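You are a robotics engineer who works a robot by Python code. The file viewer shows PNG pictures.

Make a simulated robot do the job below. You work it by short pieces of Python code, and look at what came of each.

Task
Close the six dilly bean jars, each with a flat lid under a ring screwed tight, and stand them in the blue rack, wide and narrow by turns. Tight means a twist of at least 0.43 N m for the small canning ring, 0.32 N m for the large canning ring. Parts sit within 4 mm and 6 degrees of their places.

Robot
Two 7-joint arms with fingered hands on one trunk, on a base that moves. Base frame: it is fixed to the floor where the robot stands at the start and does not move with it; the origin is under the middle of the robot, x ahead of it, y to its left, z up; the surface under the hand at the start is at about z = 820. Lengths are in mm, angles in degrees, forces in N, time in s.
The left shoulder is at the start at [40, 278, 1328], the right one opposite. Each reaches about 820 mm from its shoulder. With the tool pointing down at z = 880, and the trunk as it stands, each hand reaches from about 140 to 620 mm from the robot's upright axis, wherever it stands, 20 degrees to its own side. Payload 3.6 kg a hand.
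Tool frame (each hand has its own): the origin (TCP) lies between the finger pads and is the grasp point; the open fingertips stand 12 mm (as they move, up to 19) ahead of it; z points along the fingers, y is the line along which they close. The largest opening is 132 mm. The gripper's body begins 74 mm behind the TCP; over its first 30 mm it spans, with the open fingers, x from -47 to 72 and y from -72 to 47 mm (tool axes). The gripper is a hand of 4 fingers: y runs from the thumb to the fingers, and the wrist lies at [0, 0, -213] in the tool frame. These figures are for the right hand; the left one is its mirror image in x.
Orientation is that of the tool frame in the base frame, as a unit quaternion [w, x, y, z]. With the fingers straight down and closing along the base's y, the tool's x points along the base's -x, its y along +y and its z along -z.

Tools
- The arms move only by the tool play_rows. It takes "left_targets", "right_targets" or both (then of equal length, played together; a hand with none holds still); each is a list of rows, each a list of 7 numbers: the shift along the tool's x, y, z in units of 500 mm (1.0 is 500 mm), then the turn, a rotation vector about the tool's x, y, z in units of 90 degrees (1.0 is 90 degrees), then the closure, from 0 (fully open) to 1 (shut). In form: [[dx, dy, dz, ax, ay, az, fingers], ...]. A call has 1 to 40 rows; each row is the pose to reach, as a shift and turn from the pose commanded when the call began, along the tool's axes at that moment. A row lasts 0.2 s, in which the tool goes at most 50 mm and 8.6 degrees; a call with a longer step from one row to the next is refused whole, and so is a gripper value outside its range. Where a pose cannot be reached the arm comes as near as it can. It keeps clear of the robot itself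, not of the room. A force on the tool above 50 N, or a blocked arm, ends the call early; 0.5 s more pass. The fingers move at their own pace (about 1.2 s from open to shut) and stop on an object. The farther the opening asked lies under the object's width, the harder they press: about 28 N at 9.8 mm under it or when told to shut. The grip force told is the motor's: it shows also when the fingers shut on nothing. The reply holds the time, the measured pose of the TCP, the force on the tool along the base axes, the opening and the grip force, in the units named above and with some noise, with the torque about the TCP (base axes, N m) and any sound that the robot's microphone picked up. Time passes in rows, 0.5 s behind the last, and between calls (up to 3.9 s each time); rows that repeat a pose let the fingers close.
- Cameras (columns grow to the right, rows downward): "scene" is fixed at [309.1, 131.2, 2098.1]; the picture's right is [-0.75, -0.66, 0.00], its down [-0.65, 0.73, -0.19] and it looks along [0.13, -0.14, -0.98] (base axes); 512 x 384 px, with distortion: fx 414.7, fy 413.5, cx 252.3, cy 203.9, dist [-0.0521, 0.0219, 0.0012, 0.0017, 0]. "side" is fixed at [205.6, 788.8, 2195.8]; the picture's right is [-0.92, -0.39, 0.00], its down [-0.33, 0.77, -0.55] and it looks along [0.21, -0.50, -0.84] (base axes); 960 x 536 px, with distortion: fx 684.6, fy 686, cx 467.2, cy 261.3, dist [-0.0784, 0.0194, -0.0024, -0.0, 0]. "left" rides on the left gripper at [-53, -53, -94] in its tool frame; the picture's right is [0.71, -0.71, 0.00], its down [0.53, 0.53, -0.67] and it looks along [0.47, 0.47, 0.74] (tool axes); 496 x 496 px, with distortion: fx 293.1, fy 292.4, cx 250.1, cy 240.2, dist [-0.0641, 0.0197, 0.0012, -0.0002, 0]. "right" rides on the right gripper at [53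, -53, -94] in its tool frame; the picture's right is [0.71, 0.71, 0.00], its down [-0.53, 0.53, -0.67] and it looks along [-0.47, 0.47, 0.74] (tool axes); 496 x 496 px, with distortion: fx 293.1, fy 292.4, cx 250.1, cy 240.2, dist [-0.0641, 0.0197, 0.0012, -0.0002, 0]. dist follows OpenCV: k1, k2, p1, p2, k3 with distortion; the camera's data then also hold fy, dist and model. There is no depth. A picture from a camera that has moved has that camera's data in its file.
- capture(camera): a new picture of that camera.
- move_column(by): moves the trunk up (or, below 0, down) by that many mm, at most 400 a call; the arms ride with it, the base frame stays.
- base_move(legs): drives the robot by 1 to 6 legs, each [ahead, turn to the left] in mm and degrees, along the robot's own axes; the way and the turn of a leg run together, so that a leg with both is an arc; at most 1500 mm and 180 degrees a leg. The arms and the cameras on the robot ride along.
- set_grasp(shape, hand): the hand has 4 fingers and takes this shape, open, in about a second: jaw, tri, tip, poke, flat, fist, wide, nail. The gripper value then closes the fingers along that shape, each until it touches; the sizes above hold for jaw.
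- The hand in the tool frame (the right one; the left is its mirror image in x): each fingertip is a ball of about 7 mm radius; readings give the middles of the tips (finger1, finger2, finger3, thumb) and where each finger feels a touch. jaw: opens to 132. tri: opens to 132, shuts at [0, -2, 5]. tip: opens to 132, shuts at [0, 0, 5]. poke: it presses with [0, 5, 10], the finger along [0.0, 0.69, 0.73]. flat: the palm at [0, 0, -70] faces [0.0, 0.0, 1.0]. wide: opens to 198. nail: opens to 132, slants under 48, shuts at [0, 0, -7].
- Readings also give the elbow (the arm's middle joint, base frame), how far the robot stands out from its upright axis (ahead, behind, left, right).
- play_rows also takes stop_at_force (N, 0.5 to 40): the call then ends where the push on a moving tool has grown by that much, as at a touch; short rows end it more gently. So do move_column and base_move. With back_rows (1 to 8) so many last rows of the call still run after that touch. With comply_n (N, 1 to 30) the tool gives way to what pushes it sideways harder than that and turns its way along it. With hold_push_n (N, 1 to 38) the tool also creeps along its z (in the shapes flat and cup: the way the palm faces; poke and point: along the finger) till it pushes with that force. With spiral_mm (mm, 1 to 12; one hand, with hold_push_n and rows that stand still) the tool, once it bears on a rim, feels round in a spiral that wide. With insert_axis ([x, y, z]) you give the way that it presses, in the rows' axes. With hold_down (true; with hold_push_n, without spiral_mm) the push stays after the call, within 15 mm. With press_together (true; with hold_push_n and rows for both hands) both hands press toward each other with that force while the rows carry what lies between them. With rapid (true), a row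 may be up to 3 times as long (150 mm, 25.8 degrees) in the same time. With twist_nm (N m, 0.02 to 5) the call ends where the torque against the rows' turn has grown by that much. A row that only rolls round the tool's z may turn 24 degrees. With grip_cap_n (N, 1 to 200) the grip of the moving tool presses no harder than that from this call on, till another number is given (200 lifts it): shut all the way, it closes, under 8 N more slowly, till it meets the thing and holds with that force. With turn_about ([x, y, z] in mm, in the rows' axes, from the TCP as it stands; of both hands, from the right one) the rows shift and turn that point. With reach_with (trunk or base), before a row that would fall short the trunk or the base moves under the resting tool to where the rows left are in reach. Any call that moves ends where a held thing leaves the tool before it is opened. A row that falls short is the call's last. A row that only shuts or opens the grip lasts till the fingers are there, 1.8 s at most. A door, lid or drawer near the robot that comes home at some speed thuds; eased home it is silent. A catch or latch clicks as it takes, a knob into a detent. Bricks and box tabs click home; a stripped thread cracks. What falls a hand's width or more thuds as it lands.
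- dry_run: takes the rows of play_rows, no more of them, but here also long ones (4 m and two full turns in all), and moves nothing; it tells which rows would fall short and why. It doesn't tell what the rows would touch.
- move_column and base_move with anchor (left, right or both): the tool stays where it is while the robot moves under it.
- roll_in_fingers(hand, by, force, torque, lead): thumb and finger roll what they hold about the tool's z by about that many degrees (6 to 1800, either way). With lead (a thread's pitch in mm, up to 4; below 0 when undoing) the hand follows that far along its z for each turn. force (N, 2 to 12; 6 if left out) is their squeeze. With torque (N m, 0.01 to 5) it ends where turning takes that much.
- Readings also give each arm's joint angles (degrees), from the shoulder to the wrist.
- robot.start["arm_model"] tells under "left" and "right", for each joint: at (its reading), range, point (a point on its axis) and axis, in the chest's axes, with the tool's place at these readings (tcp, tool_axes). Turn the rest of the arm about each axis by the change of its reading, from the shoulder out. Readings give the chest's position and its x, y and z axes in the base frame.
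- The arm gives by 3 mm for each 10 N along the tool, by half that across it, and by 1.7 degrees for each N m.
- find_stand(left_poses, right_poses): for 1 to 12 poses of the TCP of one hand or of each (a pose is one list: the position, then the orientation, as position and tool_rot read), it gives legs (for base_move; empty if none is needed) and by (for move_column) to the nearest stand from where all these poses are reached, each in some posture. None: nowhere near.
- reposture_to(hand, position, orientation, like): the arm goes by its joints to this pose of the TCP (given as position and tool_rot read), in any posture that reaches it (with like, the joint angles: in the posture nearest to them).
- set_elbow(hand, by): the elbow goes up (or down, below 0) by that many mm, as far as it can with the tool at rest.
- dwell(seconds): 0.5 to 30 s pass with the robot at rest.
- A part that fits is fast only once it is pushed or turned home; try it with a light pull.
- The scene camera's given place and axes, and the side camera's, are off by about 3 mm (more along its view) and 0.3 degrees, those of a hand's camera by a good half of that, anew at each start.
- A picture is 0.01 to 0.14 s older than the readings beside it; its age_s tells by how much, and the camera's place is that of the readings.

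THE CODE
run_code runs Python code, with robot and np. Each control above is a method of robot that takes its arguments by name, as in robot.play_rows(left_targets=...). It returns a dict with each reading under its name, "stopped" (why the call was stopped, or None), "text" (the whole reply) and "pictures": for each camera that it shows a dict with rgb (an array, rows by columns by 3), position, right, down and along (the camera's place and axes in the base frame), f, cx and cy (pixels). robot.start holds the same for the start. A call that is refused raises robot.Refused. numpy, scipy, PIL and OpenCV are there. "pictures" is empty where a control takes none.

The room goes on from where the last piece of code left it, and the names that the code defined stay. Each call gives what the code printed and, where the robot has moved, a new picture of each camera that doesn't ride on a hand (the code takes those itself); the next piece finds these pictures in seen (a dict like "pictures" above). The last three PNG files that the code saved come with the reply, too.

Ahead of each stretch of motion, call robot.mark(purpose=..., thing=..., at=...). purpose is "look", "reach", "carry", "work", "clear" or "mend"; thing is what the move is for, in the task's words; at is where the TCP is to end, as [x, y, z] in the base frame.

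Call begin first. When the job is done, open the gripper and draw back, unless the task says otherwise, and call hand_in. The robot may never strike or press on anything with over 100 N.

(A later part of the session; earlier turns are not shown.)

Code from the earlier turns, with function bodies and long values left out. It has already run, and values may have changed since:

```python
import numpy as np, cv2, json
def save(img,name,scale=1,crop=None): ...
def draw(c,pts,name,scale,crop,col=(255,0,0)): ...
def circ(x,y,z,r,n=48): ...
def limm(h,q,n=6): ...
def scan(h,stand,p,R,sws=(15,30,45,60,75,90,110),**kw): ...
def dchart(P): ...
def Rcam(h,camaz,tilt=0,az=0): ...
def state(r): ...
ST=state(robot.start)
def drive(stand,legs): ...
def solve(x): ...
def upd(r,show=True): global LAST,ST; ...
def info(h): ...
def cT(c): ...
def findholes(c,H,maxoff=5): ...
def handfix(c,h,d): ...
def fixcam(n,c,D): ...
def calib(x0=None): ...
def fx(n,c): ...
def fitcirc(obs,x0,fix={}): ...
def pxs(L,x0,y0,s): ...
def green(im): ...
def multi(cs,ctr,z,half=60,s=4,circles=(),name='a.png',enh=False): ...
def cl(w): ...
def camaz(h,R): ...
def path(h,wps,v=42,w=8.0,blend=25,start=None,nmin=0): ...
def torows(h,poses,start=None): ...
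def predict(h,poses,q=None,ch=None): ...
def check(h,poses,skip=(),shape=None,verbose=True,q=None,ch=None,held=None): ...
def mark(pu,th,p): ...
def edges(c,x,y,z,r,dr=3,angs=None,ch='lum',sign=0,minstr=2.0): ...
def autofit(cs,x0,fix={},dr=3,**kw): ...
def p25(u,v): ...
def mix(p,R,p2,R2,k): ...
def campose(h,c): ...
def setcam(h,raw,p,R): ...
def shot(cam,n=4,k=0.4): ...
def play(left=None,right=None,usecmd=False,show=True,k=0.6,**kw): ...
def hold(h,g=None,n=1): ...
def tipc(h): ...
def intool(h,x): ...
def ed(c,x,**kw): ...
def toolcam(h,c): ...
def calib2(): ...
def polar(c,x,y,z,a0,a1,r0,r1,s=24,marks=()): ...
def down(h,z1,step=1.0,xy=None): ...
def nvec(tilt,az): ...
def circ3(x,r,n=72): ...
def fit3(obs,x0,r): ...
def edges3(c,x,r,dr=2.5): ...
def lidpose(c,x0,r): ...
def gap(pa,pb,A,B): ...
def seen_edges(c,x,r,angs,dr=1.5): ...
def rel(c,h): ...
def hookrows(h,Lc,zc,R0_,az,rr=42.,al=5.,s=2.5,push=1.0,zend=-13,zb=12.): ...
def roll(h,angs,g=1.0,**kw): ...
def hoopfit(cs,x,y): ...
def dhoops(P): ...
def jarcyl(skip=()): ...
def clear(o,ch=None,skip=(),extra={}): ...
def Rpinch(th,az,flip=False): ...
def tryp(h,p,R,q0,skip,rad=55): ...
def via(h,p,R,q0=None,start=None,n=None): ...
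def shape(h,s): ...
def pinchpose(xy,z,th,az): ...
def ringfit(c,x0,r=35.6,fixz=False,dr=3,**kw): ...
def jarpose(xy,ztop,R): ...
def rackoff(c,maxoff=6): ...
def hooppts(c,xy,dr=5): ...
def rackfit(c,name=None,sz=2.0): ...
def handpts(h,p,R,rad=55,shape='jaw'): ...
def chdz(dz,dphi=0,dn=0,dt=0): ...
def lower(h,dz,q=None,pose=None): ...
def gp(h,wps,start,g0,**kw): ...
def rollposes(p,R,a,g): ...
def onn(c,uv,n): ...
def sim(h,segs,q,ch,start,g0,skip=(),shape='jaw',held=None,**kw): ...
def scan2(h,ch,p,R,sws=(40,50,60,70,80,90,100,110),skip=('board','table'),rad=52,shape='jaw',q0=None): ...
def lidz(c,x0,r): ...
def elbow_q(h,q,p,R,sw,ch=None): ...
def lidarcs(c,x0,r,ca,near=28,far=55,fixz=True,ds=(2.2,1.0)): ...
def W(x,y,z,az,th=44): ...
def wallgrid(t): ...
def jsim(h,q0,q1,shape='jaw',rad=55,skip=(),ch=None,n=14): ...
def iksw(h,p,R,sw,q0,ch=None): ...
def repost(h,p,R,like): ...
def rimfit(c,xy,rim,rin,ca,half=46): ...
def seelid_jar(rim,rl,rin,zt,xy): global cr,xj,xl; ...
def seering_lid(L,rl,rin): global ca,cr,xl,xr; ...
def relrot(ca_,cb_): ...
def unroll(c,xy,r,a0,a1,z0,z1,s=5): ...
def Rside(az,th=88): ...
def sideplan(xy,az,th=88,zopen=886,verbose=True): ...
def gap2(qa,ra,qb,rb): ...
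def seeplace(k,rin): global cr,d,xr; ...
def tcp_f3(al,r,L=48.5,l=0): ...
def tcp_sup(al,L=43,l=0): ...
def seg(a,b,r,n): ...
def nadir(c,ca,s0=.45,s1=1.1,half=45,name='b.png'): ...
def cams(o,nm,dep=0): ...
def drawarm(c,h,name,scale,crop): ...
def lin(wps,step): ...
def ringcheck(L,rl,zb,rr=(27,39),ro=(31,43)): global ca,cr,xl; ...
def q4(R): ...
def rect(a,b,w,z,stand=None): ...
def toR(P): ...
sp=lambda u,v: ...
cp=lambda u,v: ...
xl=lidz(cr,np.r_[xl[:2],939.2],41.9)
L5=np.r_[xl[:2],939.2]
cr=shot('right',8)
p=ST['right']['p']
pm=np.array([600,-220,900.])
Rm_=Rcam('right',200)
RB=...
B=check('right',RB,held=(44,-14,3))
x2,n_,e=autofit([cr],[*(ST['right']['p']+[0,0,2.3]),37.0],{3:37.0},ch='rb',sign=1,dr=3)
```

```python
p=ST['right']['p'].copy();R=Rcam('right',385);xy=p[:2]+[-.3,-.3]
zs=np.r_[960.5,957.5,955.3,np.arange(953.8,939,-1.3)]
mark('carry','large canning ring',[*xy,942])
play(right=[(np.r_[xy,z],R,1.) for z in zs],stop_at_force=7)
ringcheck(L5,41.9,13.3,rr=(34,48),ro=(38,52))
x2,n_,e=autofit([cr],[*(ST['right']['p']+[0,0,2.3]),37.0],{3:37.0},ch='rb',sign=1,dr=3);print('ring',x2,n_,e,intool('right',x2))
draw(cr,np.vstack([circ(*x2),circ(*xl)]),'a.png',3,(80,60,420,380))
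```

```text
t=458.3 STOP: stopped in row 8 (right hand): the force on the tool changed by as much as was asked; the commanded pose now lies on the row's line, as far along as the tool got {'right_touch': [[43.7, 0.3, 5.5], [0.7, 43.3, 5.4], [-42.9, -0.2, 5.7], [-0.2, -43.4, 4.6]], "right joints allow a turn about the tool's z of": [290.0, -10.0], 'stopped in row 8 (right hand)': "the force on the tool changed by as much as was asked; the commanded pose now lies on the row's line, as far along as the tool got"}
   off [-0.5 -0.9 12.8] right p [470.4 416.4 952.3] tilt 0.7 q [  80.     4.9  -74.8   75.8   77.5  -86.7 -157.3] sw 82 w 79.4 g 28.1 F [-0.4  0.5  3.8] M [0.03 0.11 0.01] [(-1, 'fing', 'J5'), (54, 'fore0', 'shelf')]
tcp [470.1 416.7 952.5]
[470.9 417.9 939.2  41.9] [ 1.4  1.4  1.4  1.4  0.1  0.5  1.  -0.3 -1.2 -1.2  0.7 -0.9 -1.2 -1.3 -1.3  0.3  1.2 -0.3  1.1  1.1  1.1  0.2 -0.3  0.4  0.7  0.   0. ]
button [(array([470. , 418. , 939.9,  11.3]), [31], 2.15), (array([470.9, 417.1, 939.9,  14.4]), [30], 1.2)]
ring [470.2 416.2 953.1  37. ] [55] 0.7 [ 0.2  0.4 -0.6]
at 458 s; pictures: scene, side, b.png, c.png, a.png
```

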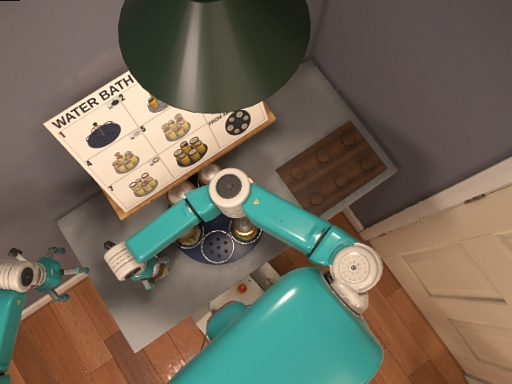

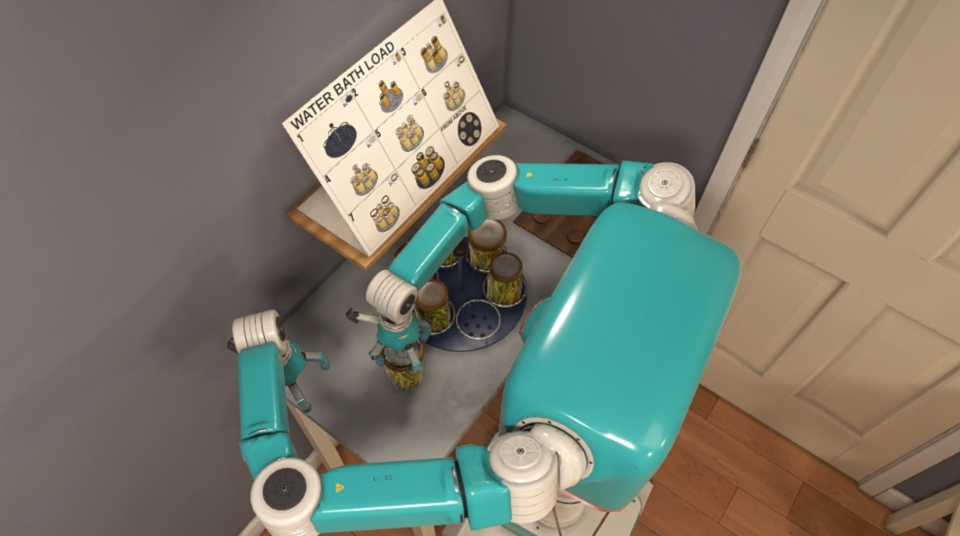

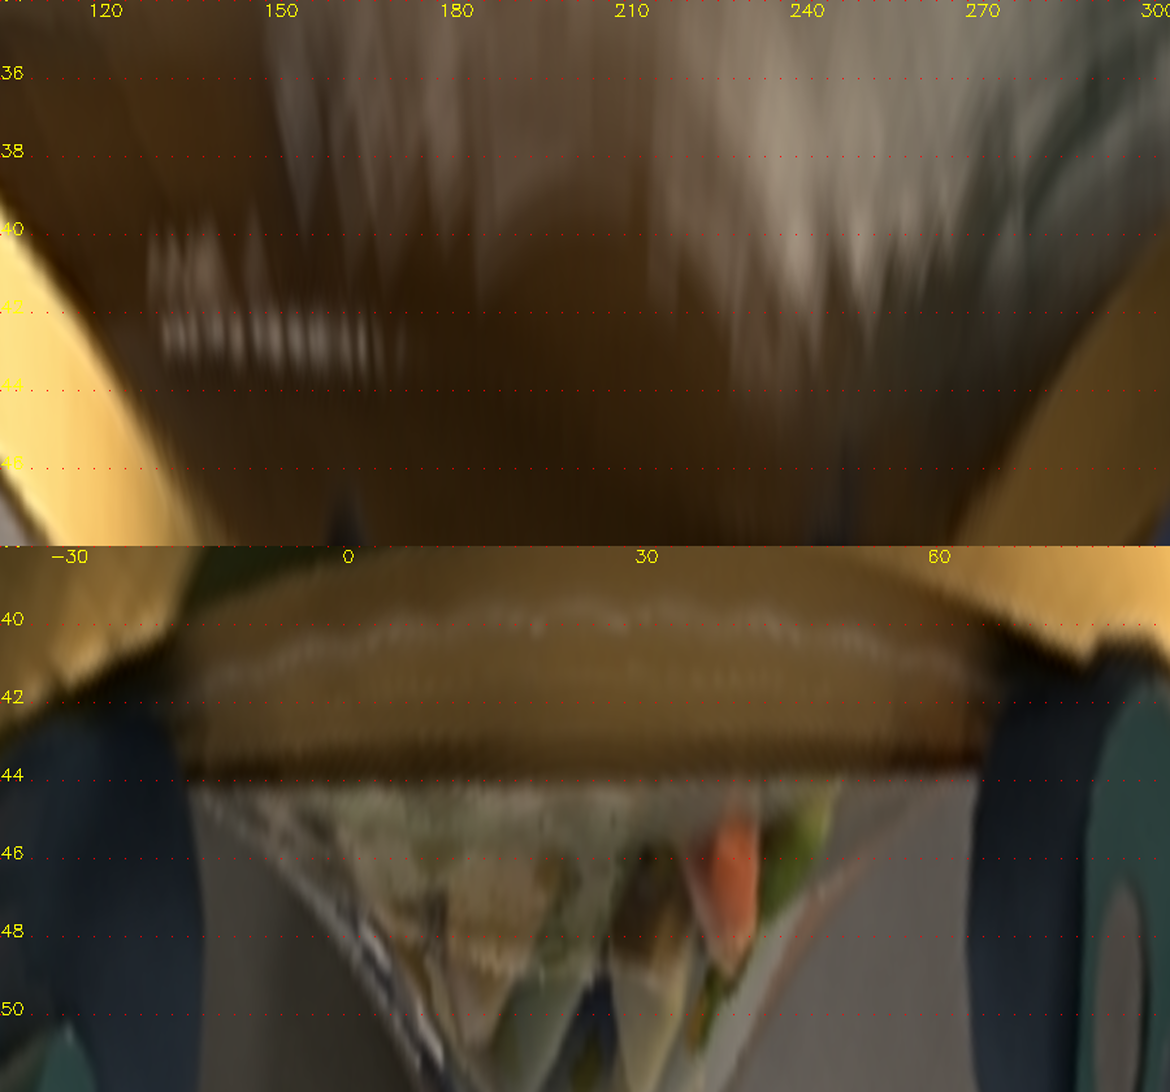

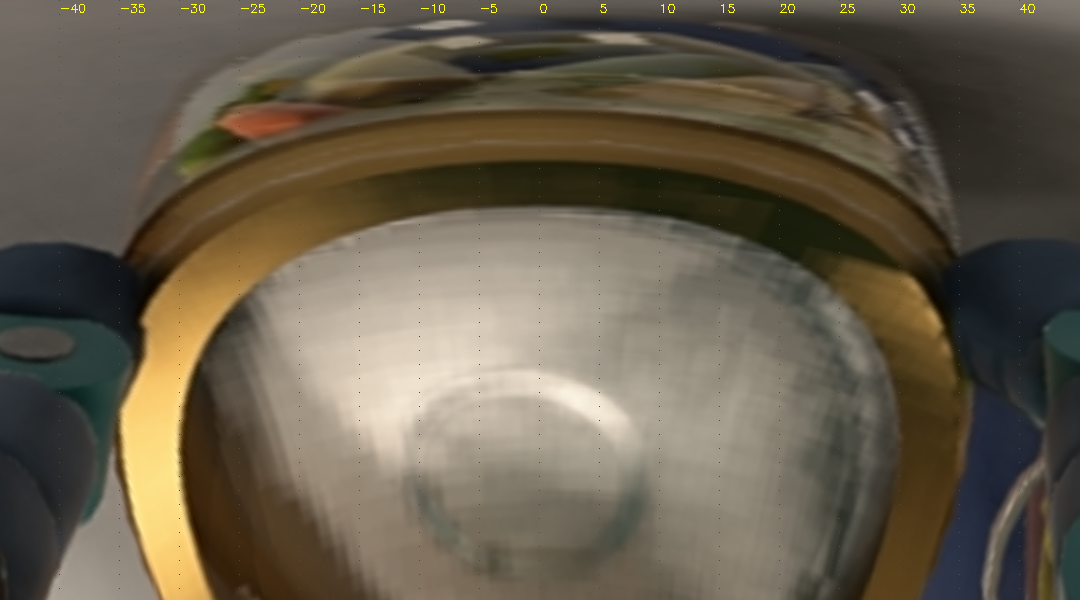

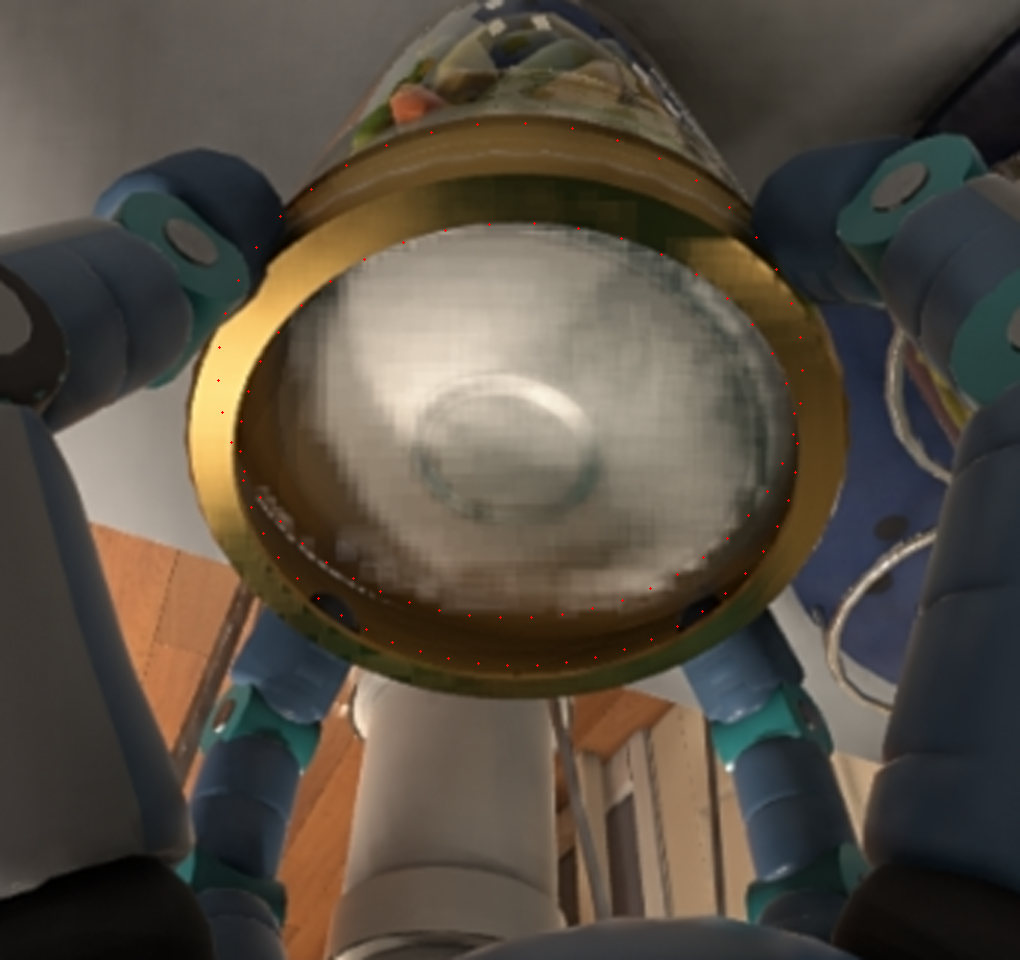

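```python
save(cr['rgb'],'a.png',6,(150,140,350,300))
print(ST['right']['Rm'][:,2],LAST['right_ft_force'],LAST['right_moment'])
```

```text
[-0.  0. -1.] [-0.3, 0.6, 3.8] [0.06, 0.1, 0.01]
at 458 s; pictures: a.png
```

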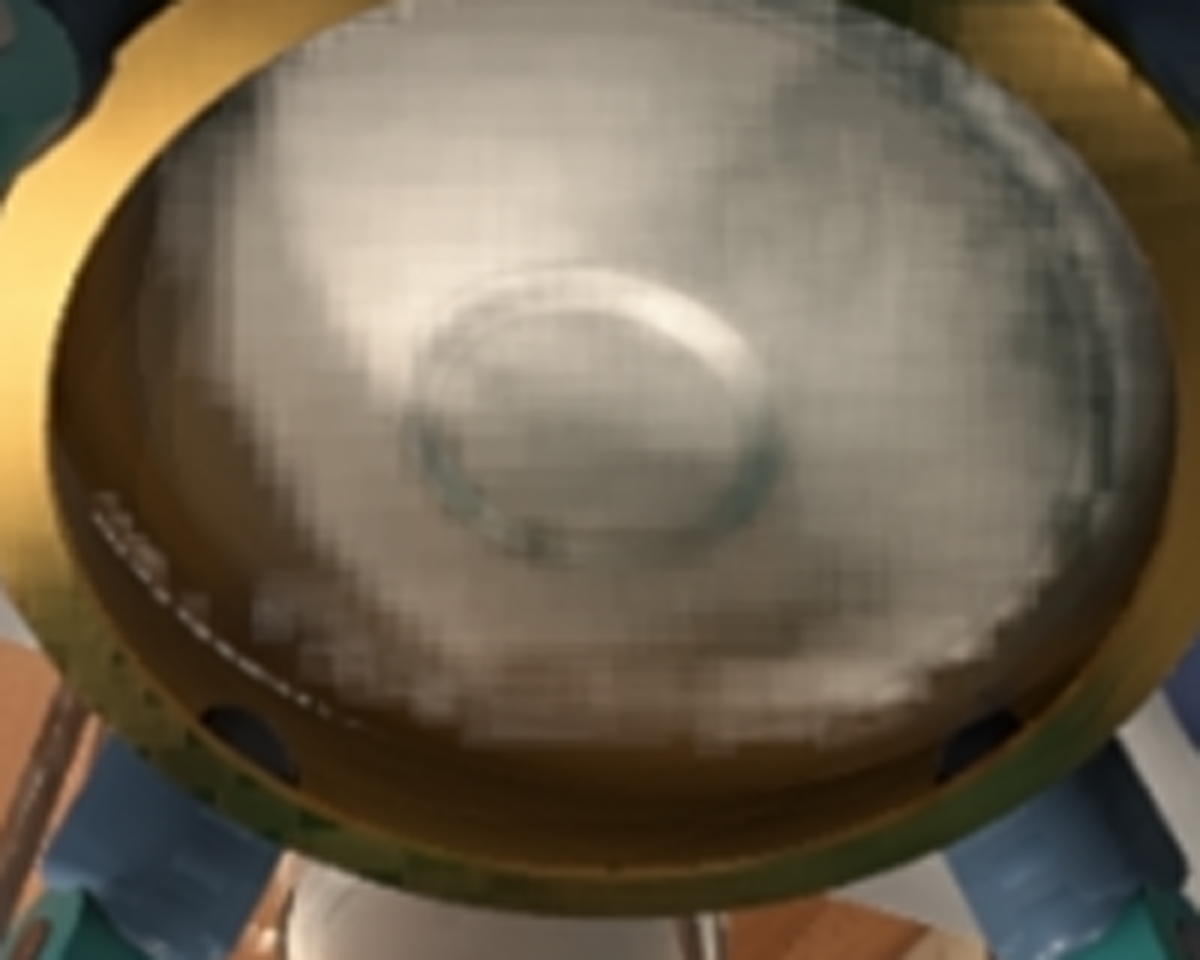

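```python
pts=np.array([[405,410],[783,450],[585,262],[600,568],[450,310],[735,335],[460,520],[735,535]])/6+[150,140]-.5
for z in (939.9,943,946):
    x_,e=fitcirc([(cr,pts)],np.array([470.8,417.2,z,14]),{2:z});print(x_,np.round(e,1))
x_,e=fitcirc([(cr,pts)],np.array([470.8,417.2,940,14]),{3:14});print(x_,np.round(e,1))
draw(cr,np.vstack([circ(470.8,417.2,939.9,14),circ(470.8,417.2,939.9,10.7),circ(470.8,417.2,939.2,41.9)]),'a.png',6,(150,140,350,300))
print(cr['position'],ST['right']['p'],ST['right']['pm'])
```

```text
[466.1 416.1 939.9  14.2] [-0.   0.2  0.2 -0.4  0.7 -2.3 -0.5  1.7  0. ]
[468.2 417.  943.   13.8] [-0.   0.2  0.2 -0.4  0.7 -2.3 -0.5  1.7  0. ]
[470.2 417.9 946.   13.4] [-0.   0.2  0.2 -0.4  0.6 -2.2 -0.5  1.7  0. ]
[467.  416.5 941.3  14. ] [-0.   0.2  0.1 -0.4  0.6 -2.3 -0.5  1.7  0. ]
[ 537.8  447.8 1045.5] [470.1 416.7 952.5] [470.4 416.4 952.3]
at 458 s; pictures: a.png
```

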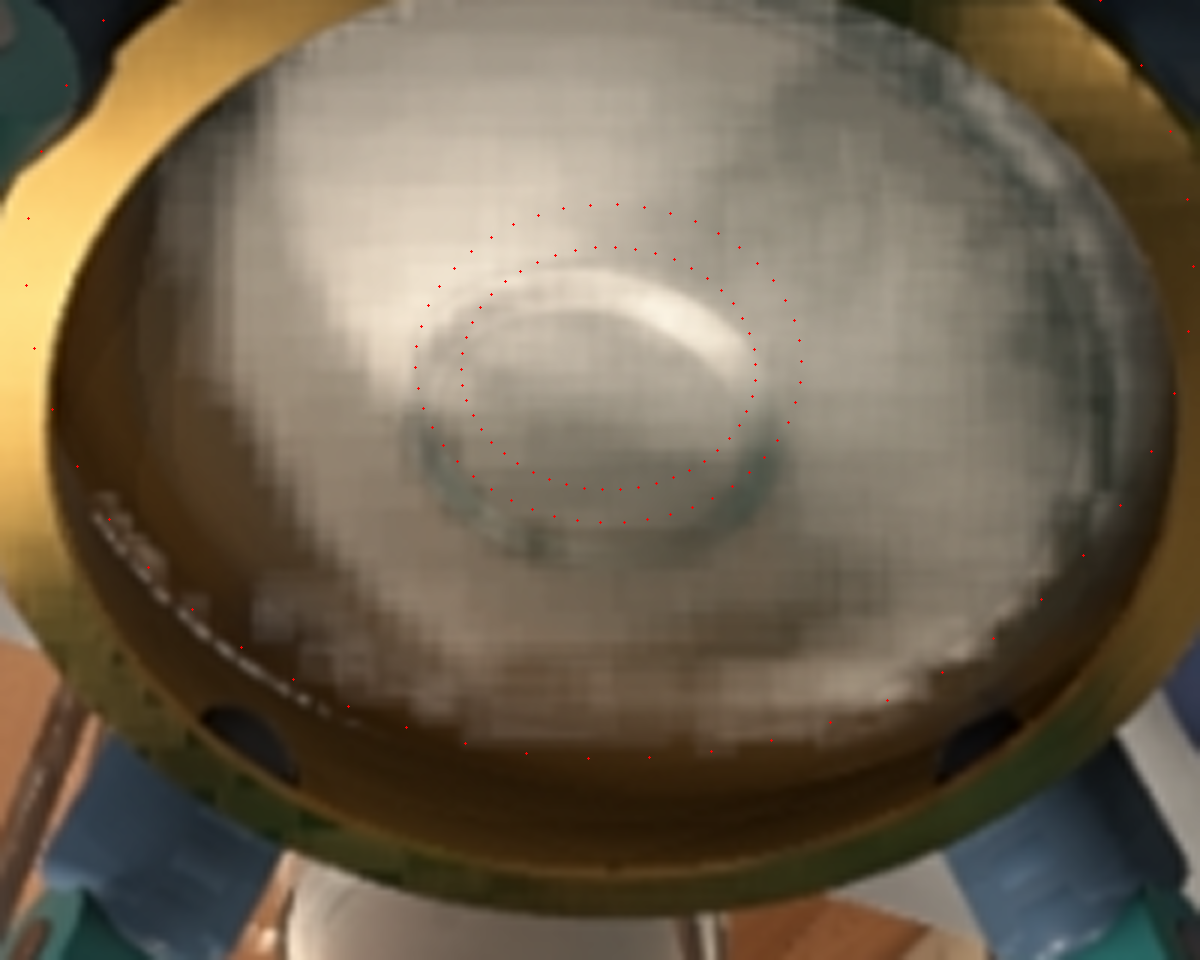

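```python
p=ST['right']['p'].copy();R=Rcam('right',385)
mark('mend','large canning ring',p+[0,0,4.5])
play(right=[(p+[0,0,z],R,1.) for z in (1,2,3.2,4.5)])
ringcheck(L5,41.9,13.3,rr=(34,48),ro=(38,52))
x2,n_,e=autofit([cr],[*(ST['right']['p']+[0,0,1.5]),37.0],{3:37.0},ch='rb',sign=1,dr=3);print('ring',x2,n_,e,intool('right',x2))
draw(cr,np.vstack([circ(*x2),circ(*xl),circ(*xl[:2],939.9,14)]),'a.png',3,(80,60,420,380))
```

```text
t=459.6   {'right_touch': [[43.8, 0.1, 5.1], [-0.1, 43.0, 5.9], [-42.6, 0.0, 4.8], [0.1, -43.7, 5.4]], "right joints allow a turn about the tool's z of": [280.0, -10.0]}
   off [-0.1  0.5 -0.3] right p [470.  417.  956.8] tilt 0.4 q [  80.7    4.9  -75.1   76.8   76.9  -87.2 -156. ] sw 83 w 79.4 g 28.3 F [ 0.5  0.4 -0.8] M [-0.    0.04  0.  ] [(3, 'fing', 'J5'), (57, 'fore0', 'shelf')]
tcp [469.5 416.5 956.1]
[470.2 417.6 939.2  41.9] [-0.  -0.4 -0.4  0.9  0.3 -0.2 -0.8  1.  -0.3 -0.1  0.1 -0.1  0.   0.2  0.2 -0.2 -0.2  0.3 -0.2  0.3 -0.2 -0.1  0.1 -0.3  0.1  0.   0. ]
button [(array([470. , 417.6, 939.9,  11. ]), [59], 0.5), (array([469.9, 417.7, 939.9,  14.2]), [60], 0.4)]
ring [469.7 415.9 957.   37. ] [47] 0.2 [ 0.4  0.5 -0.9]
at 460 s; pictures: scene, side, b.png, c.png, a.png
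```

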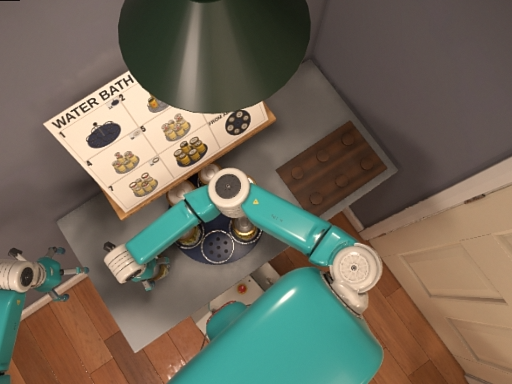

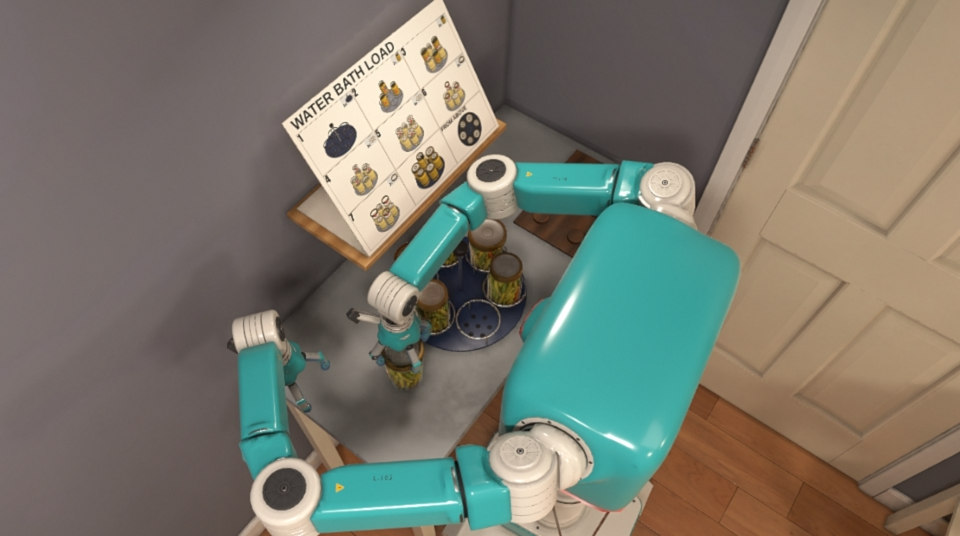

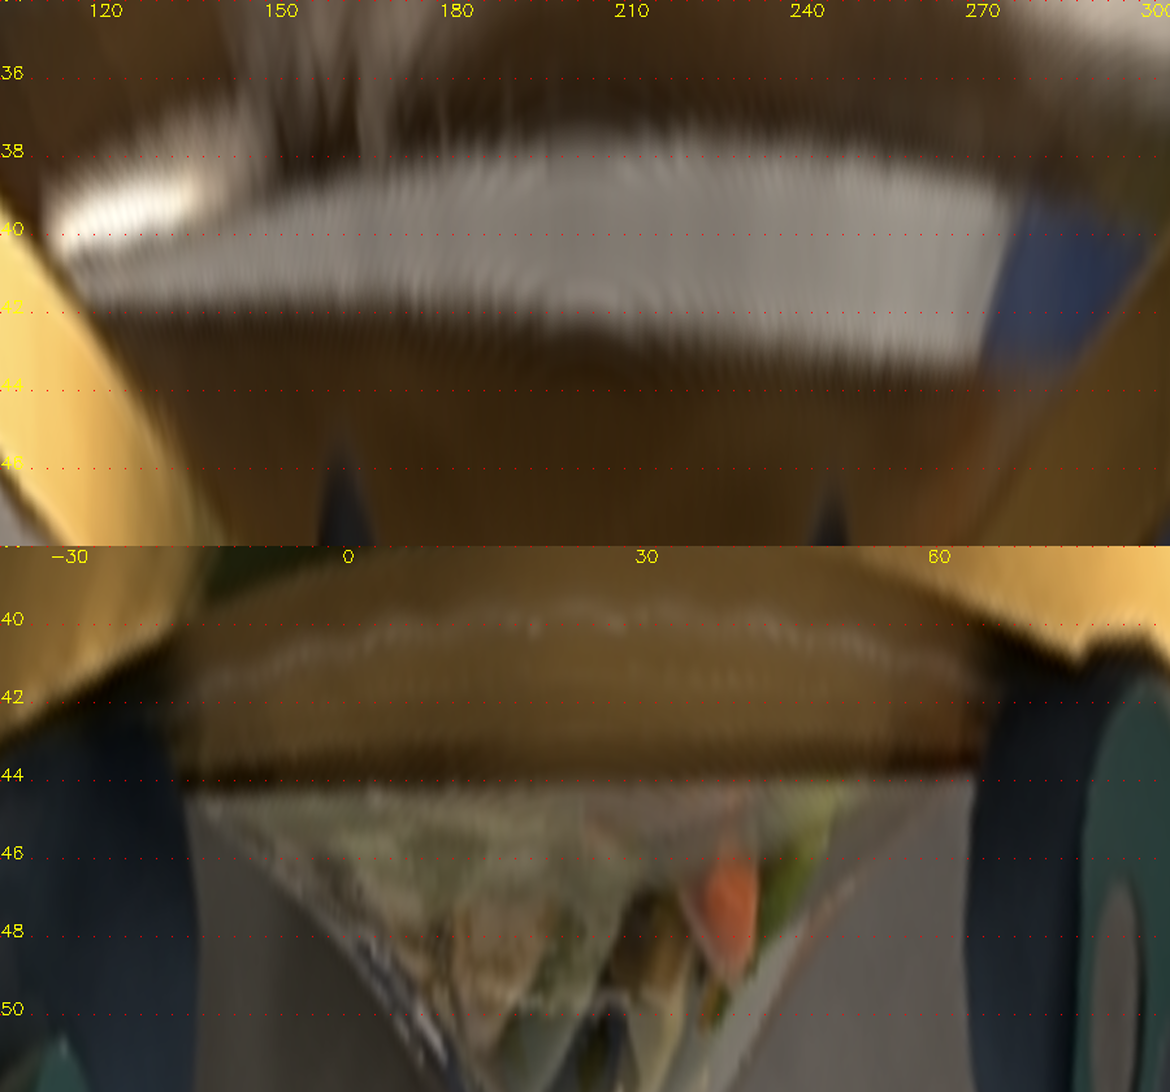

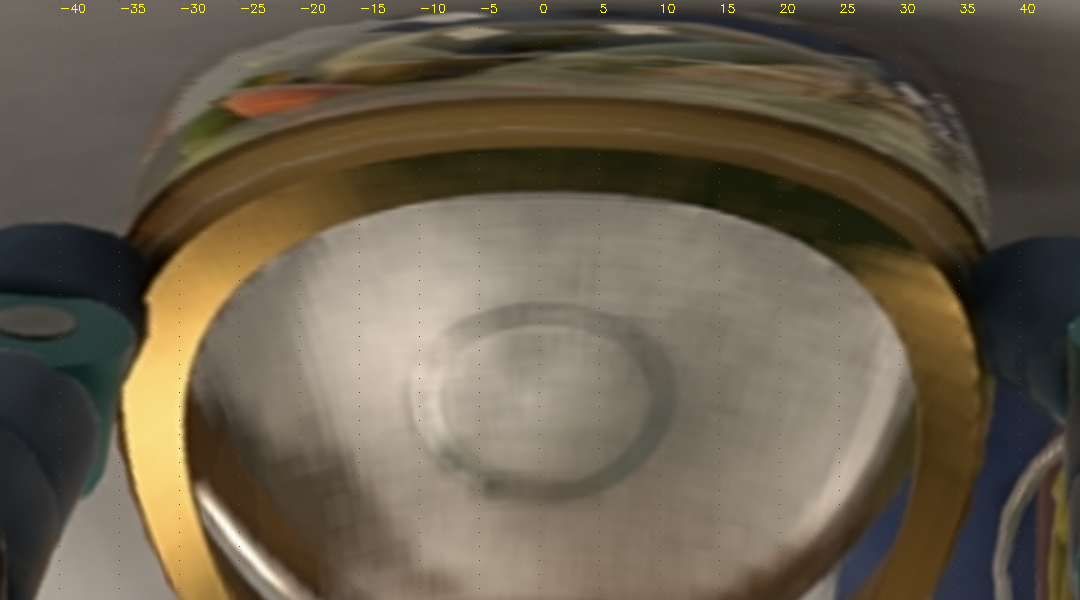

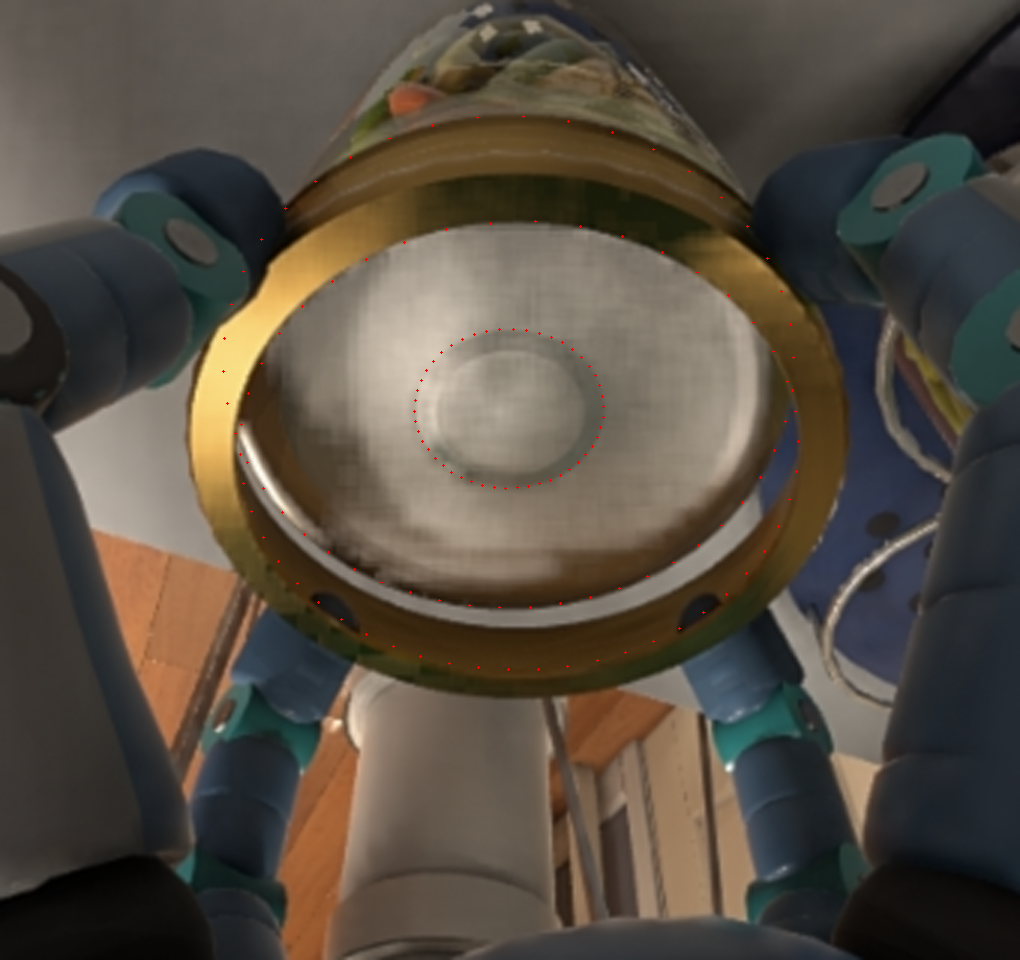

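```python
def rc2():
    global x2
    ringcheck(L5,41.9,13.3,rr=(34,48),ro=(38,52))
    x2,n_,e=autofit([cr],[*(ST['right']['p']+[0,0,1.5]),37.0],{3:37.0},ch='rb',sign=1,dr=3);print('ring',x2,n_,e,intool('right',x2))
    draw(cr,np.vstack([circ(*x2),circ(*xl),circ(*xl[:2],939.9,14)]),'a.png',3,(80,60,420,380))
p=ST['right']['p'].copy();R=ST['right']['R']
mark('carry','large canning ring',p+[.2,1.5,-14])
play(right=[(p+[.2,1.0,-.7],R,1.),(p+[.2,1.5,-1.5],R,1.),(p+[.2,1.5,-2.2],R,1.)])
rc2()
```

```text
t=460.7   {'right_touch': [[44.2, 0.1, 4.7], [0.4, 43.1, 4.6], [-43.4, 0.1, 5.4], [-0.1, -44.1, 5.0]], "right joints allow a turn about the tool's z of": [280.0, -10.0]}
   off [ 1.  -0.7 -0.5] right p [470.3 417.6 953.6] tilt 0.6 q [  80.5    4.6  -75.2   76.2   76.8  -86.9 -156.3] sw 83 w 79.4 g 28.3 F [-0.9  0.2  1. ] M [ 0.02  0.05 -0.02] [(1, 'fing', 'J5'), (56, 'fore0', 'shelf')]
tcp [469.9 417.3 953.3]
[471.  417.8 939.2  41.9] [ 1.   0.7 -0.2 -0.2 -0.1 -0.5 -0.2  0.4  0.4 -0.7  0.8  1.1  1.5 -0.2 -0.9 -1.   0.2  0.7  1.3 -1.2 -1.3  0.1  0.4 -0.   0.5  0.   0. ]
button [(array([468.6, 416.6, 939.9,  10.6]), [46], 1.1), (array([471.5, 417.5, 939.9,  13.9]), [21], 1.4)]
ring [469.7 416.5 953.4  37. ] [50] 0.3 [ 0.   0.8 -0.2]
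at 461 s; pictures: scene, side, b.png, c.png, a.png
```

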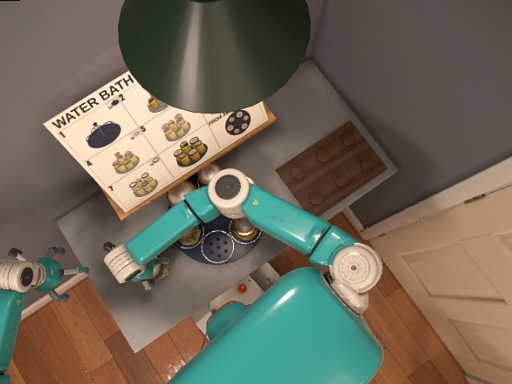

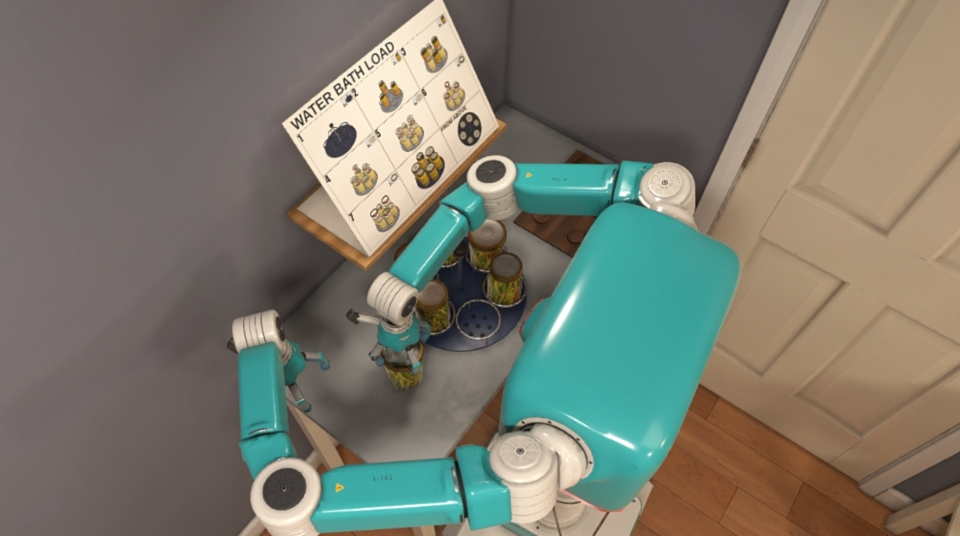

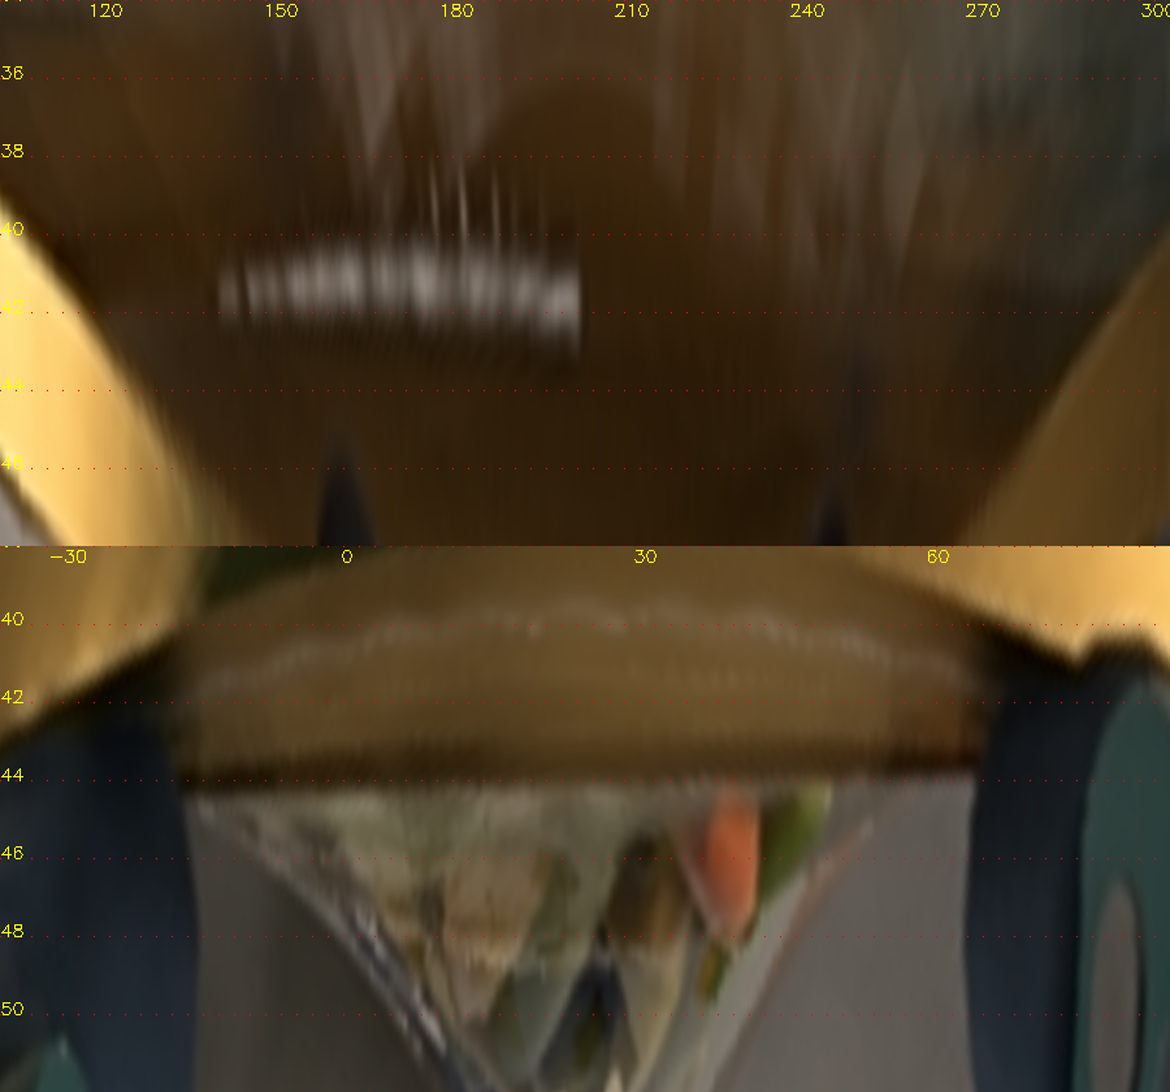

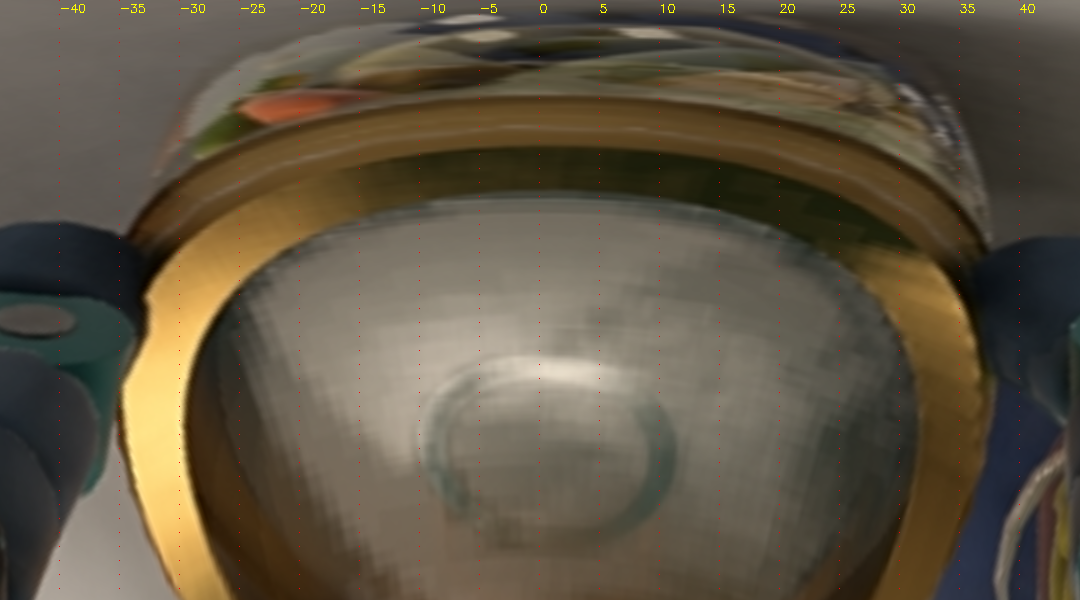

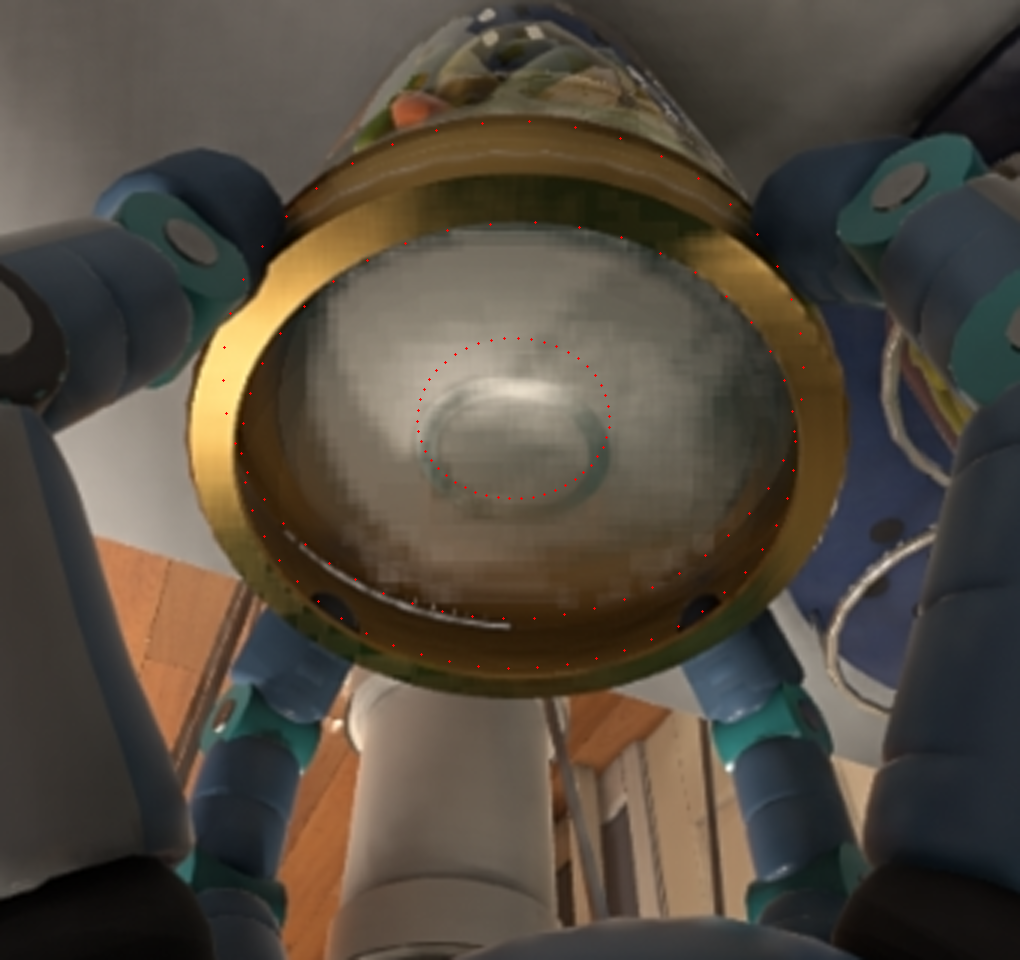

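```python
u=np.array([np.cos(np.radians(160)),np.sin(np.radians(160)),0]);ZB=13.8
p=ST['right']['p'].copy();R0=ST['right']['R'];cb0=p+ZB*R0[:,2];print(cb0,np.round(R0[:,2],4))
def rp(cb,t): 
    R=Rcam('right',385,t,-20);return (cb-ZB*R[:,2],R,1.)
rows=[rp(cb0+[0,0,1.2],0),rp(cb0+[0,0,2.6],.3),rp(cb0+1.2*u+[0,0,3.6],1.6),rp(cb0+2.6*u+[0,0,4.2],3)]
mark('mend','large canning ring',rows[-1][0])
play(right=rows)
rc2();print(ST['right']['p']+ZB*ST['right']['R'][:,2],np.round(ST['right']['R'][:,2],4))
```

```text
[470.1 417.2 939.5] [ 0. -0. -1.]
t=462.0   {'right_touch': [[43.8, -0.2, 4.5], [-0.7, 42.6, 4.8], [-43.2, -0.4, 5.0], [0.3, -44.2, 4.8]], "right joints allow a turn about the tool's z of": [260.0, -10.0]}
   off [1.4 1.2 1.2] right p [467.8 419.1 958.2] tilt 3.1 q [  81.7    4.1  -75.8   77.3   75.6  -87.8 -154.6] sw 84 w 79.4 g 28.1 F [ 0.4 -0.4  0.2] M [-0.01 -0.01  0.04] [(5, 'fing', 'J5'), (61, 'fing', 'J1')]
tcp [467.6 419.3 958. ]
[469.9 417.1 939.2  41.9] [-0.3  0.8  0.2 -0.5 -0.3 -0.1  0.9 -0.1  0.1  0.1  0.1 -0.2  0.1 -0.  -0.2 -0.  -0.2  0.   0.   0.2 -0.1 -0.1  0.1  0.3  0.   0. ]
button [(array([469.5, 416.6, 939.9,  10.8]), [47], 0.2), (array([469.5, 416.9, 939.9,  13.9]), [48], 0.2)]
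ring [467.5 418.1 958.1  37. ] [49] 0.95 [ 0.3  1.1 -0.1]
[468.3 419.  944.2] [ 0.1 -0.  -1. ]
at 462 s; pictures: scene, side, b.png, c.png, a.png
```

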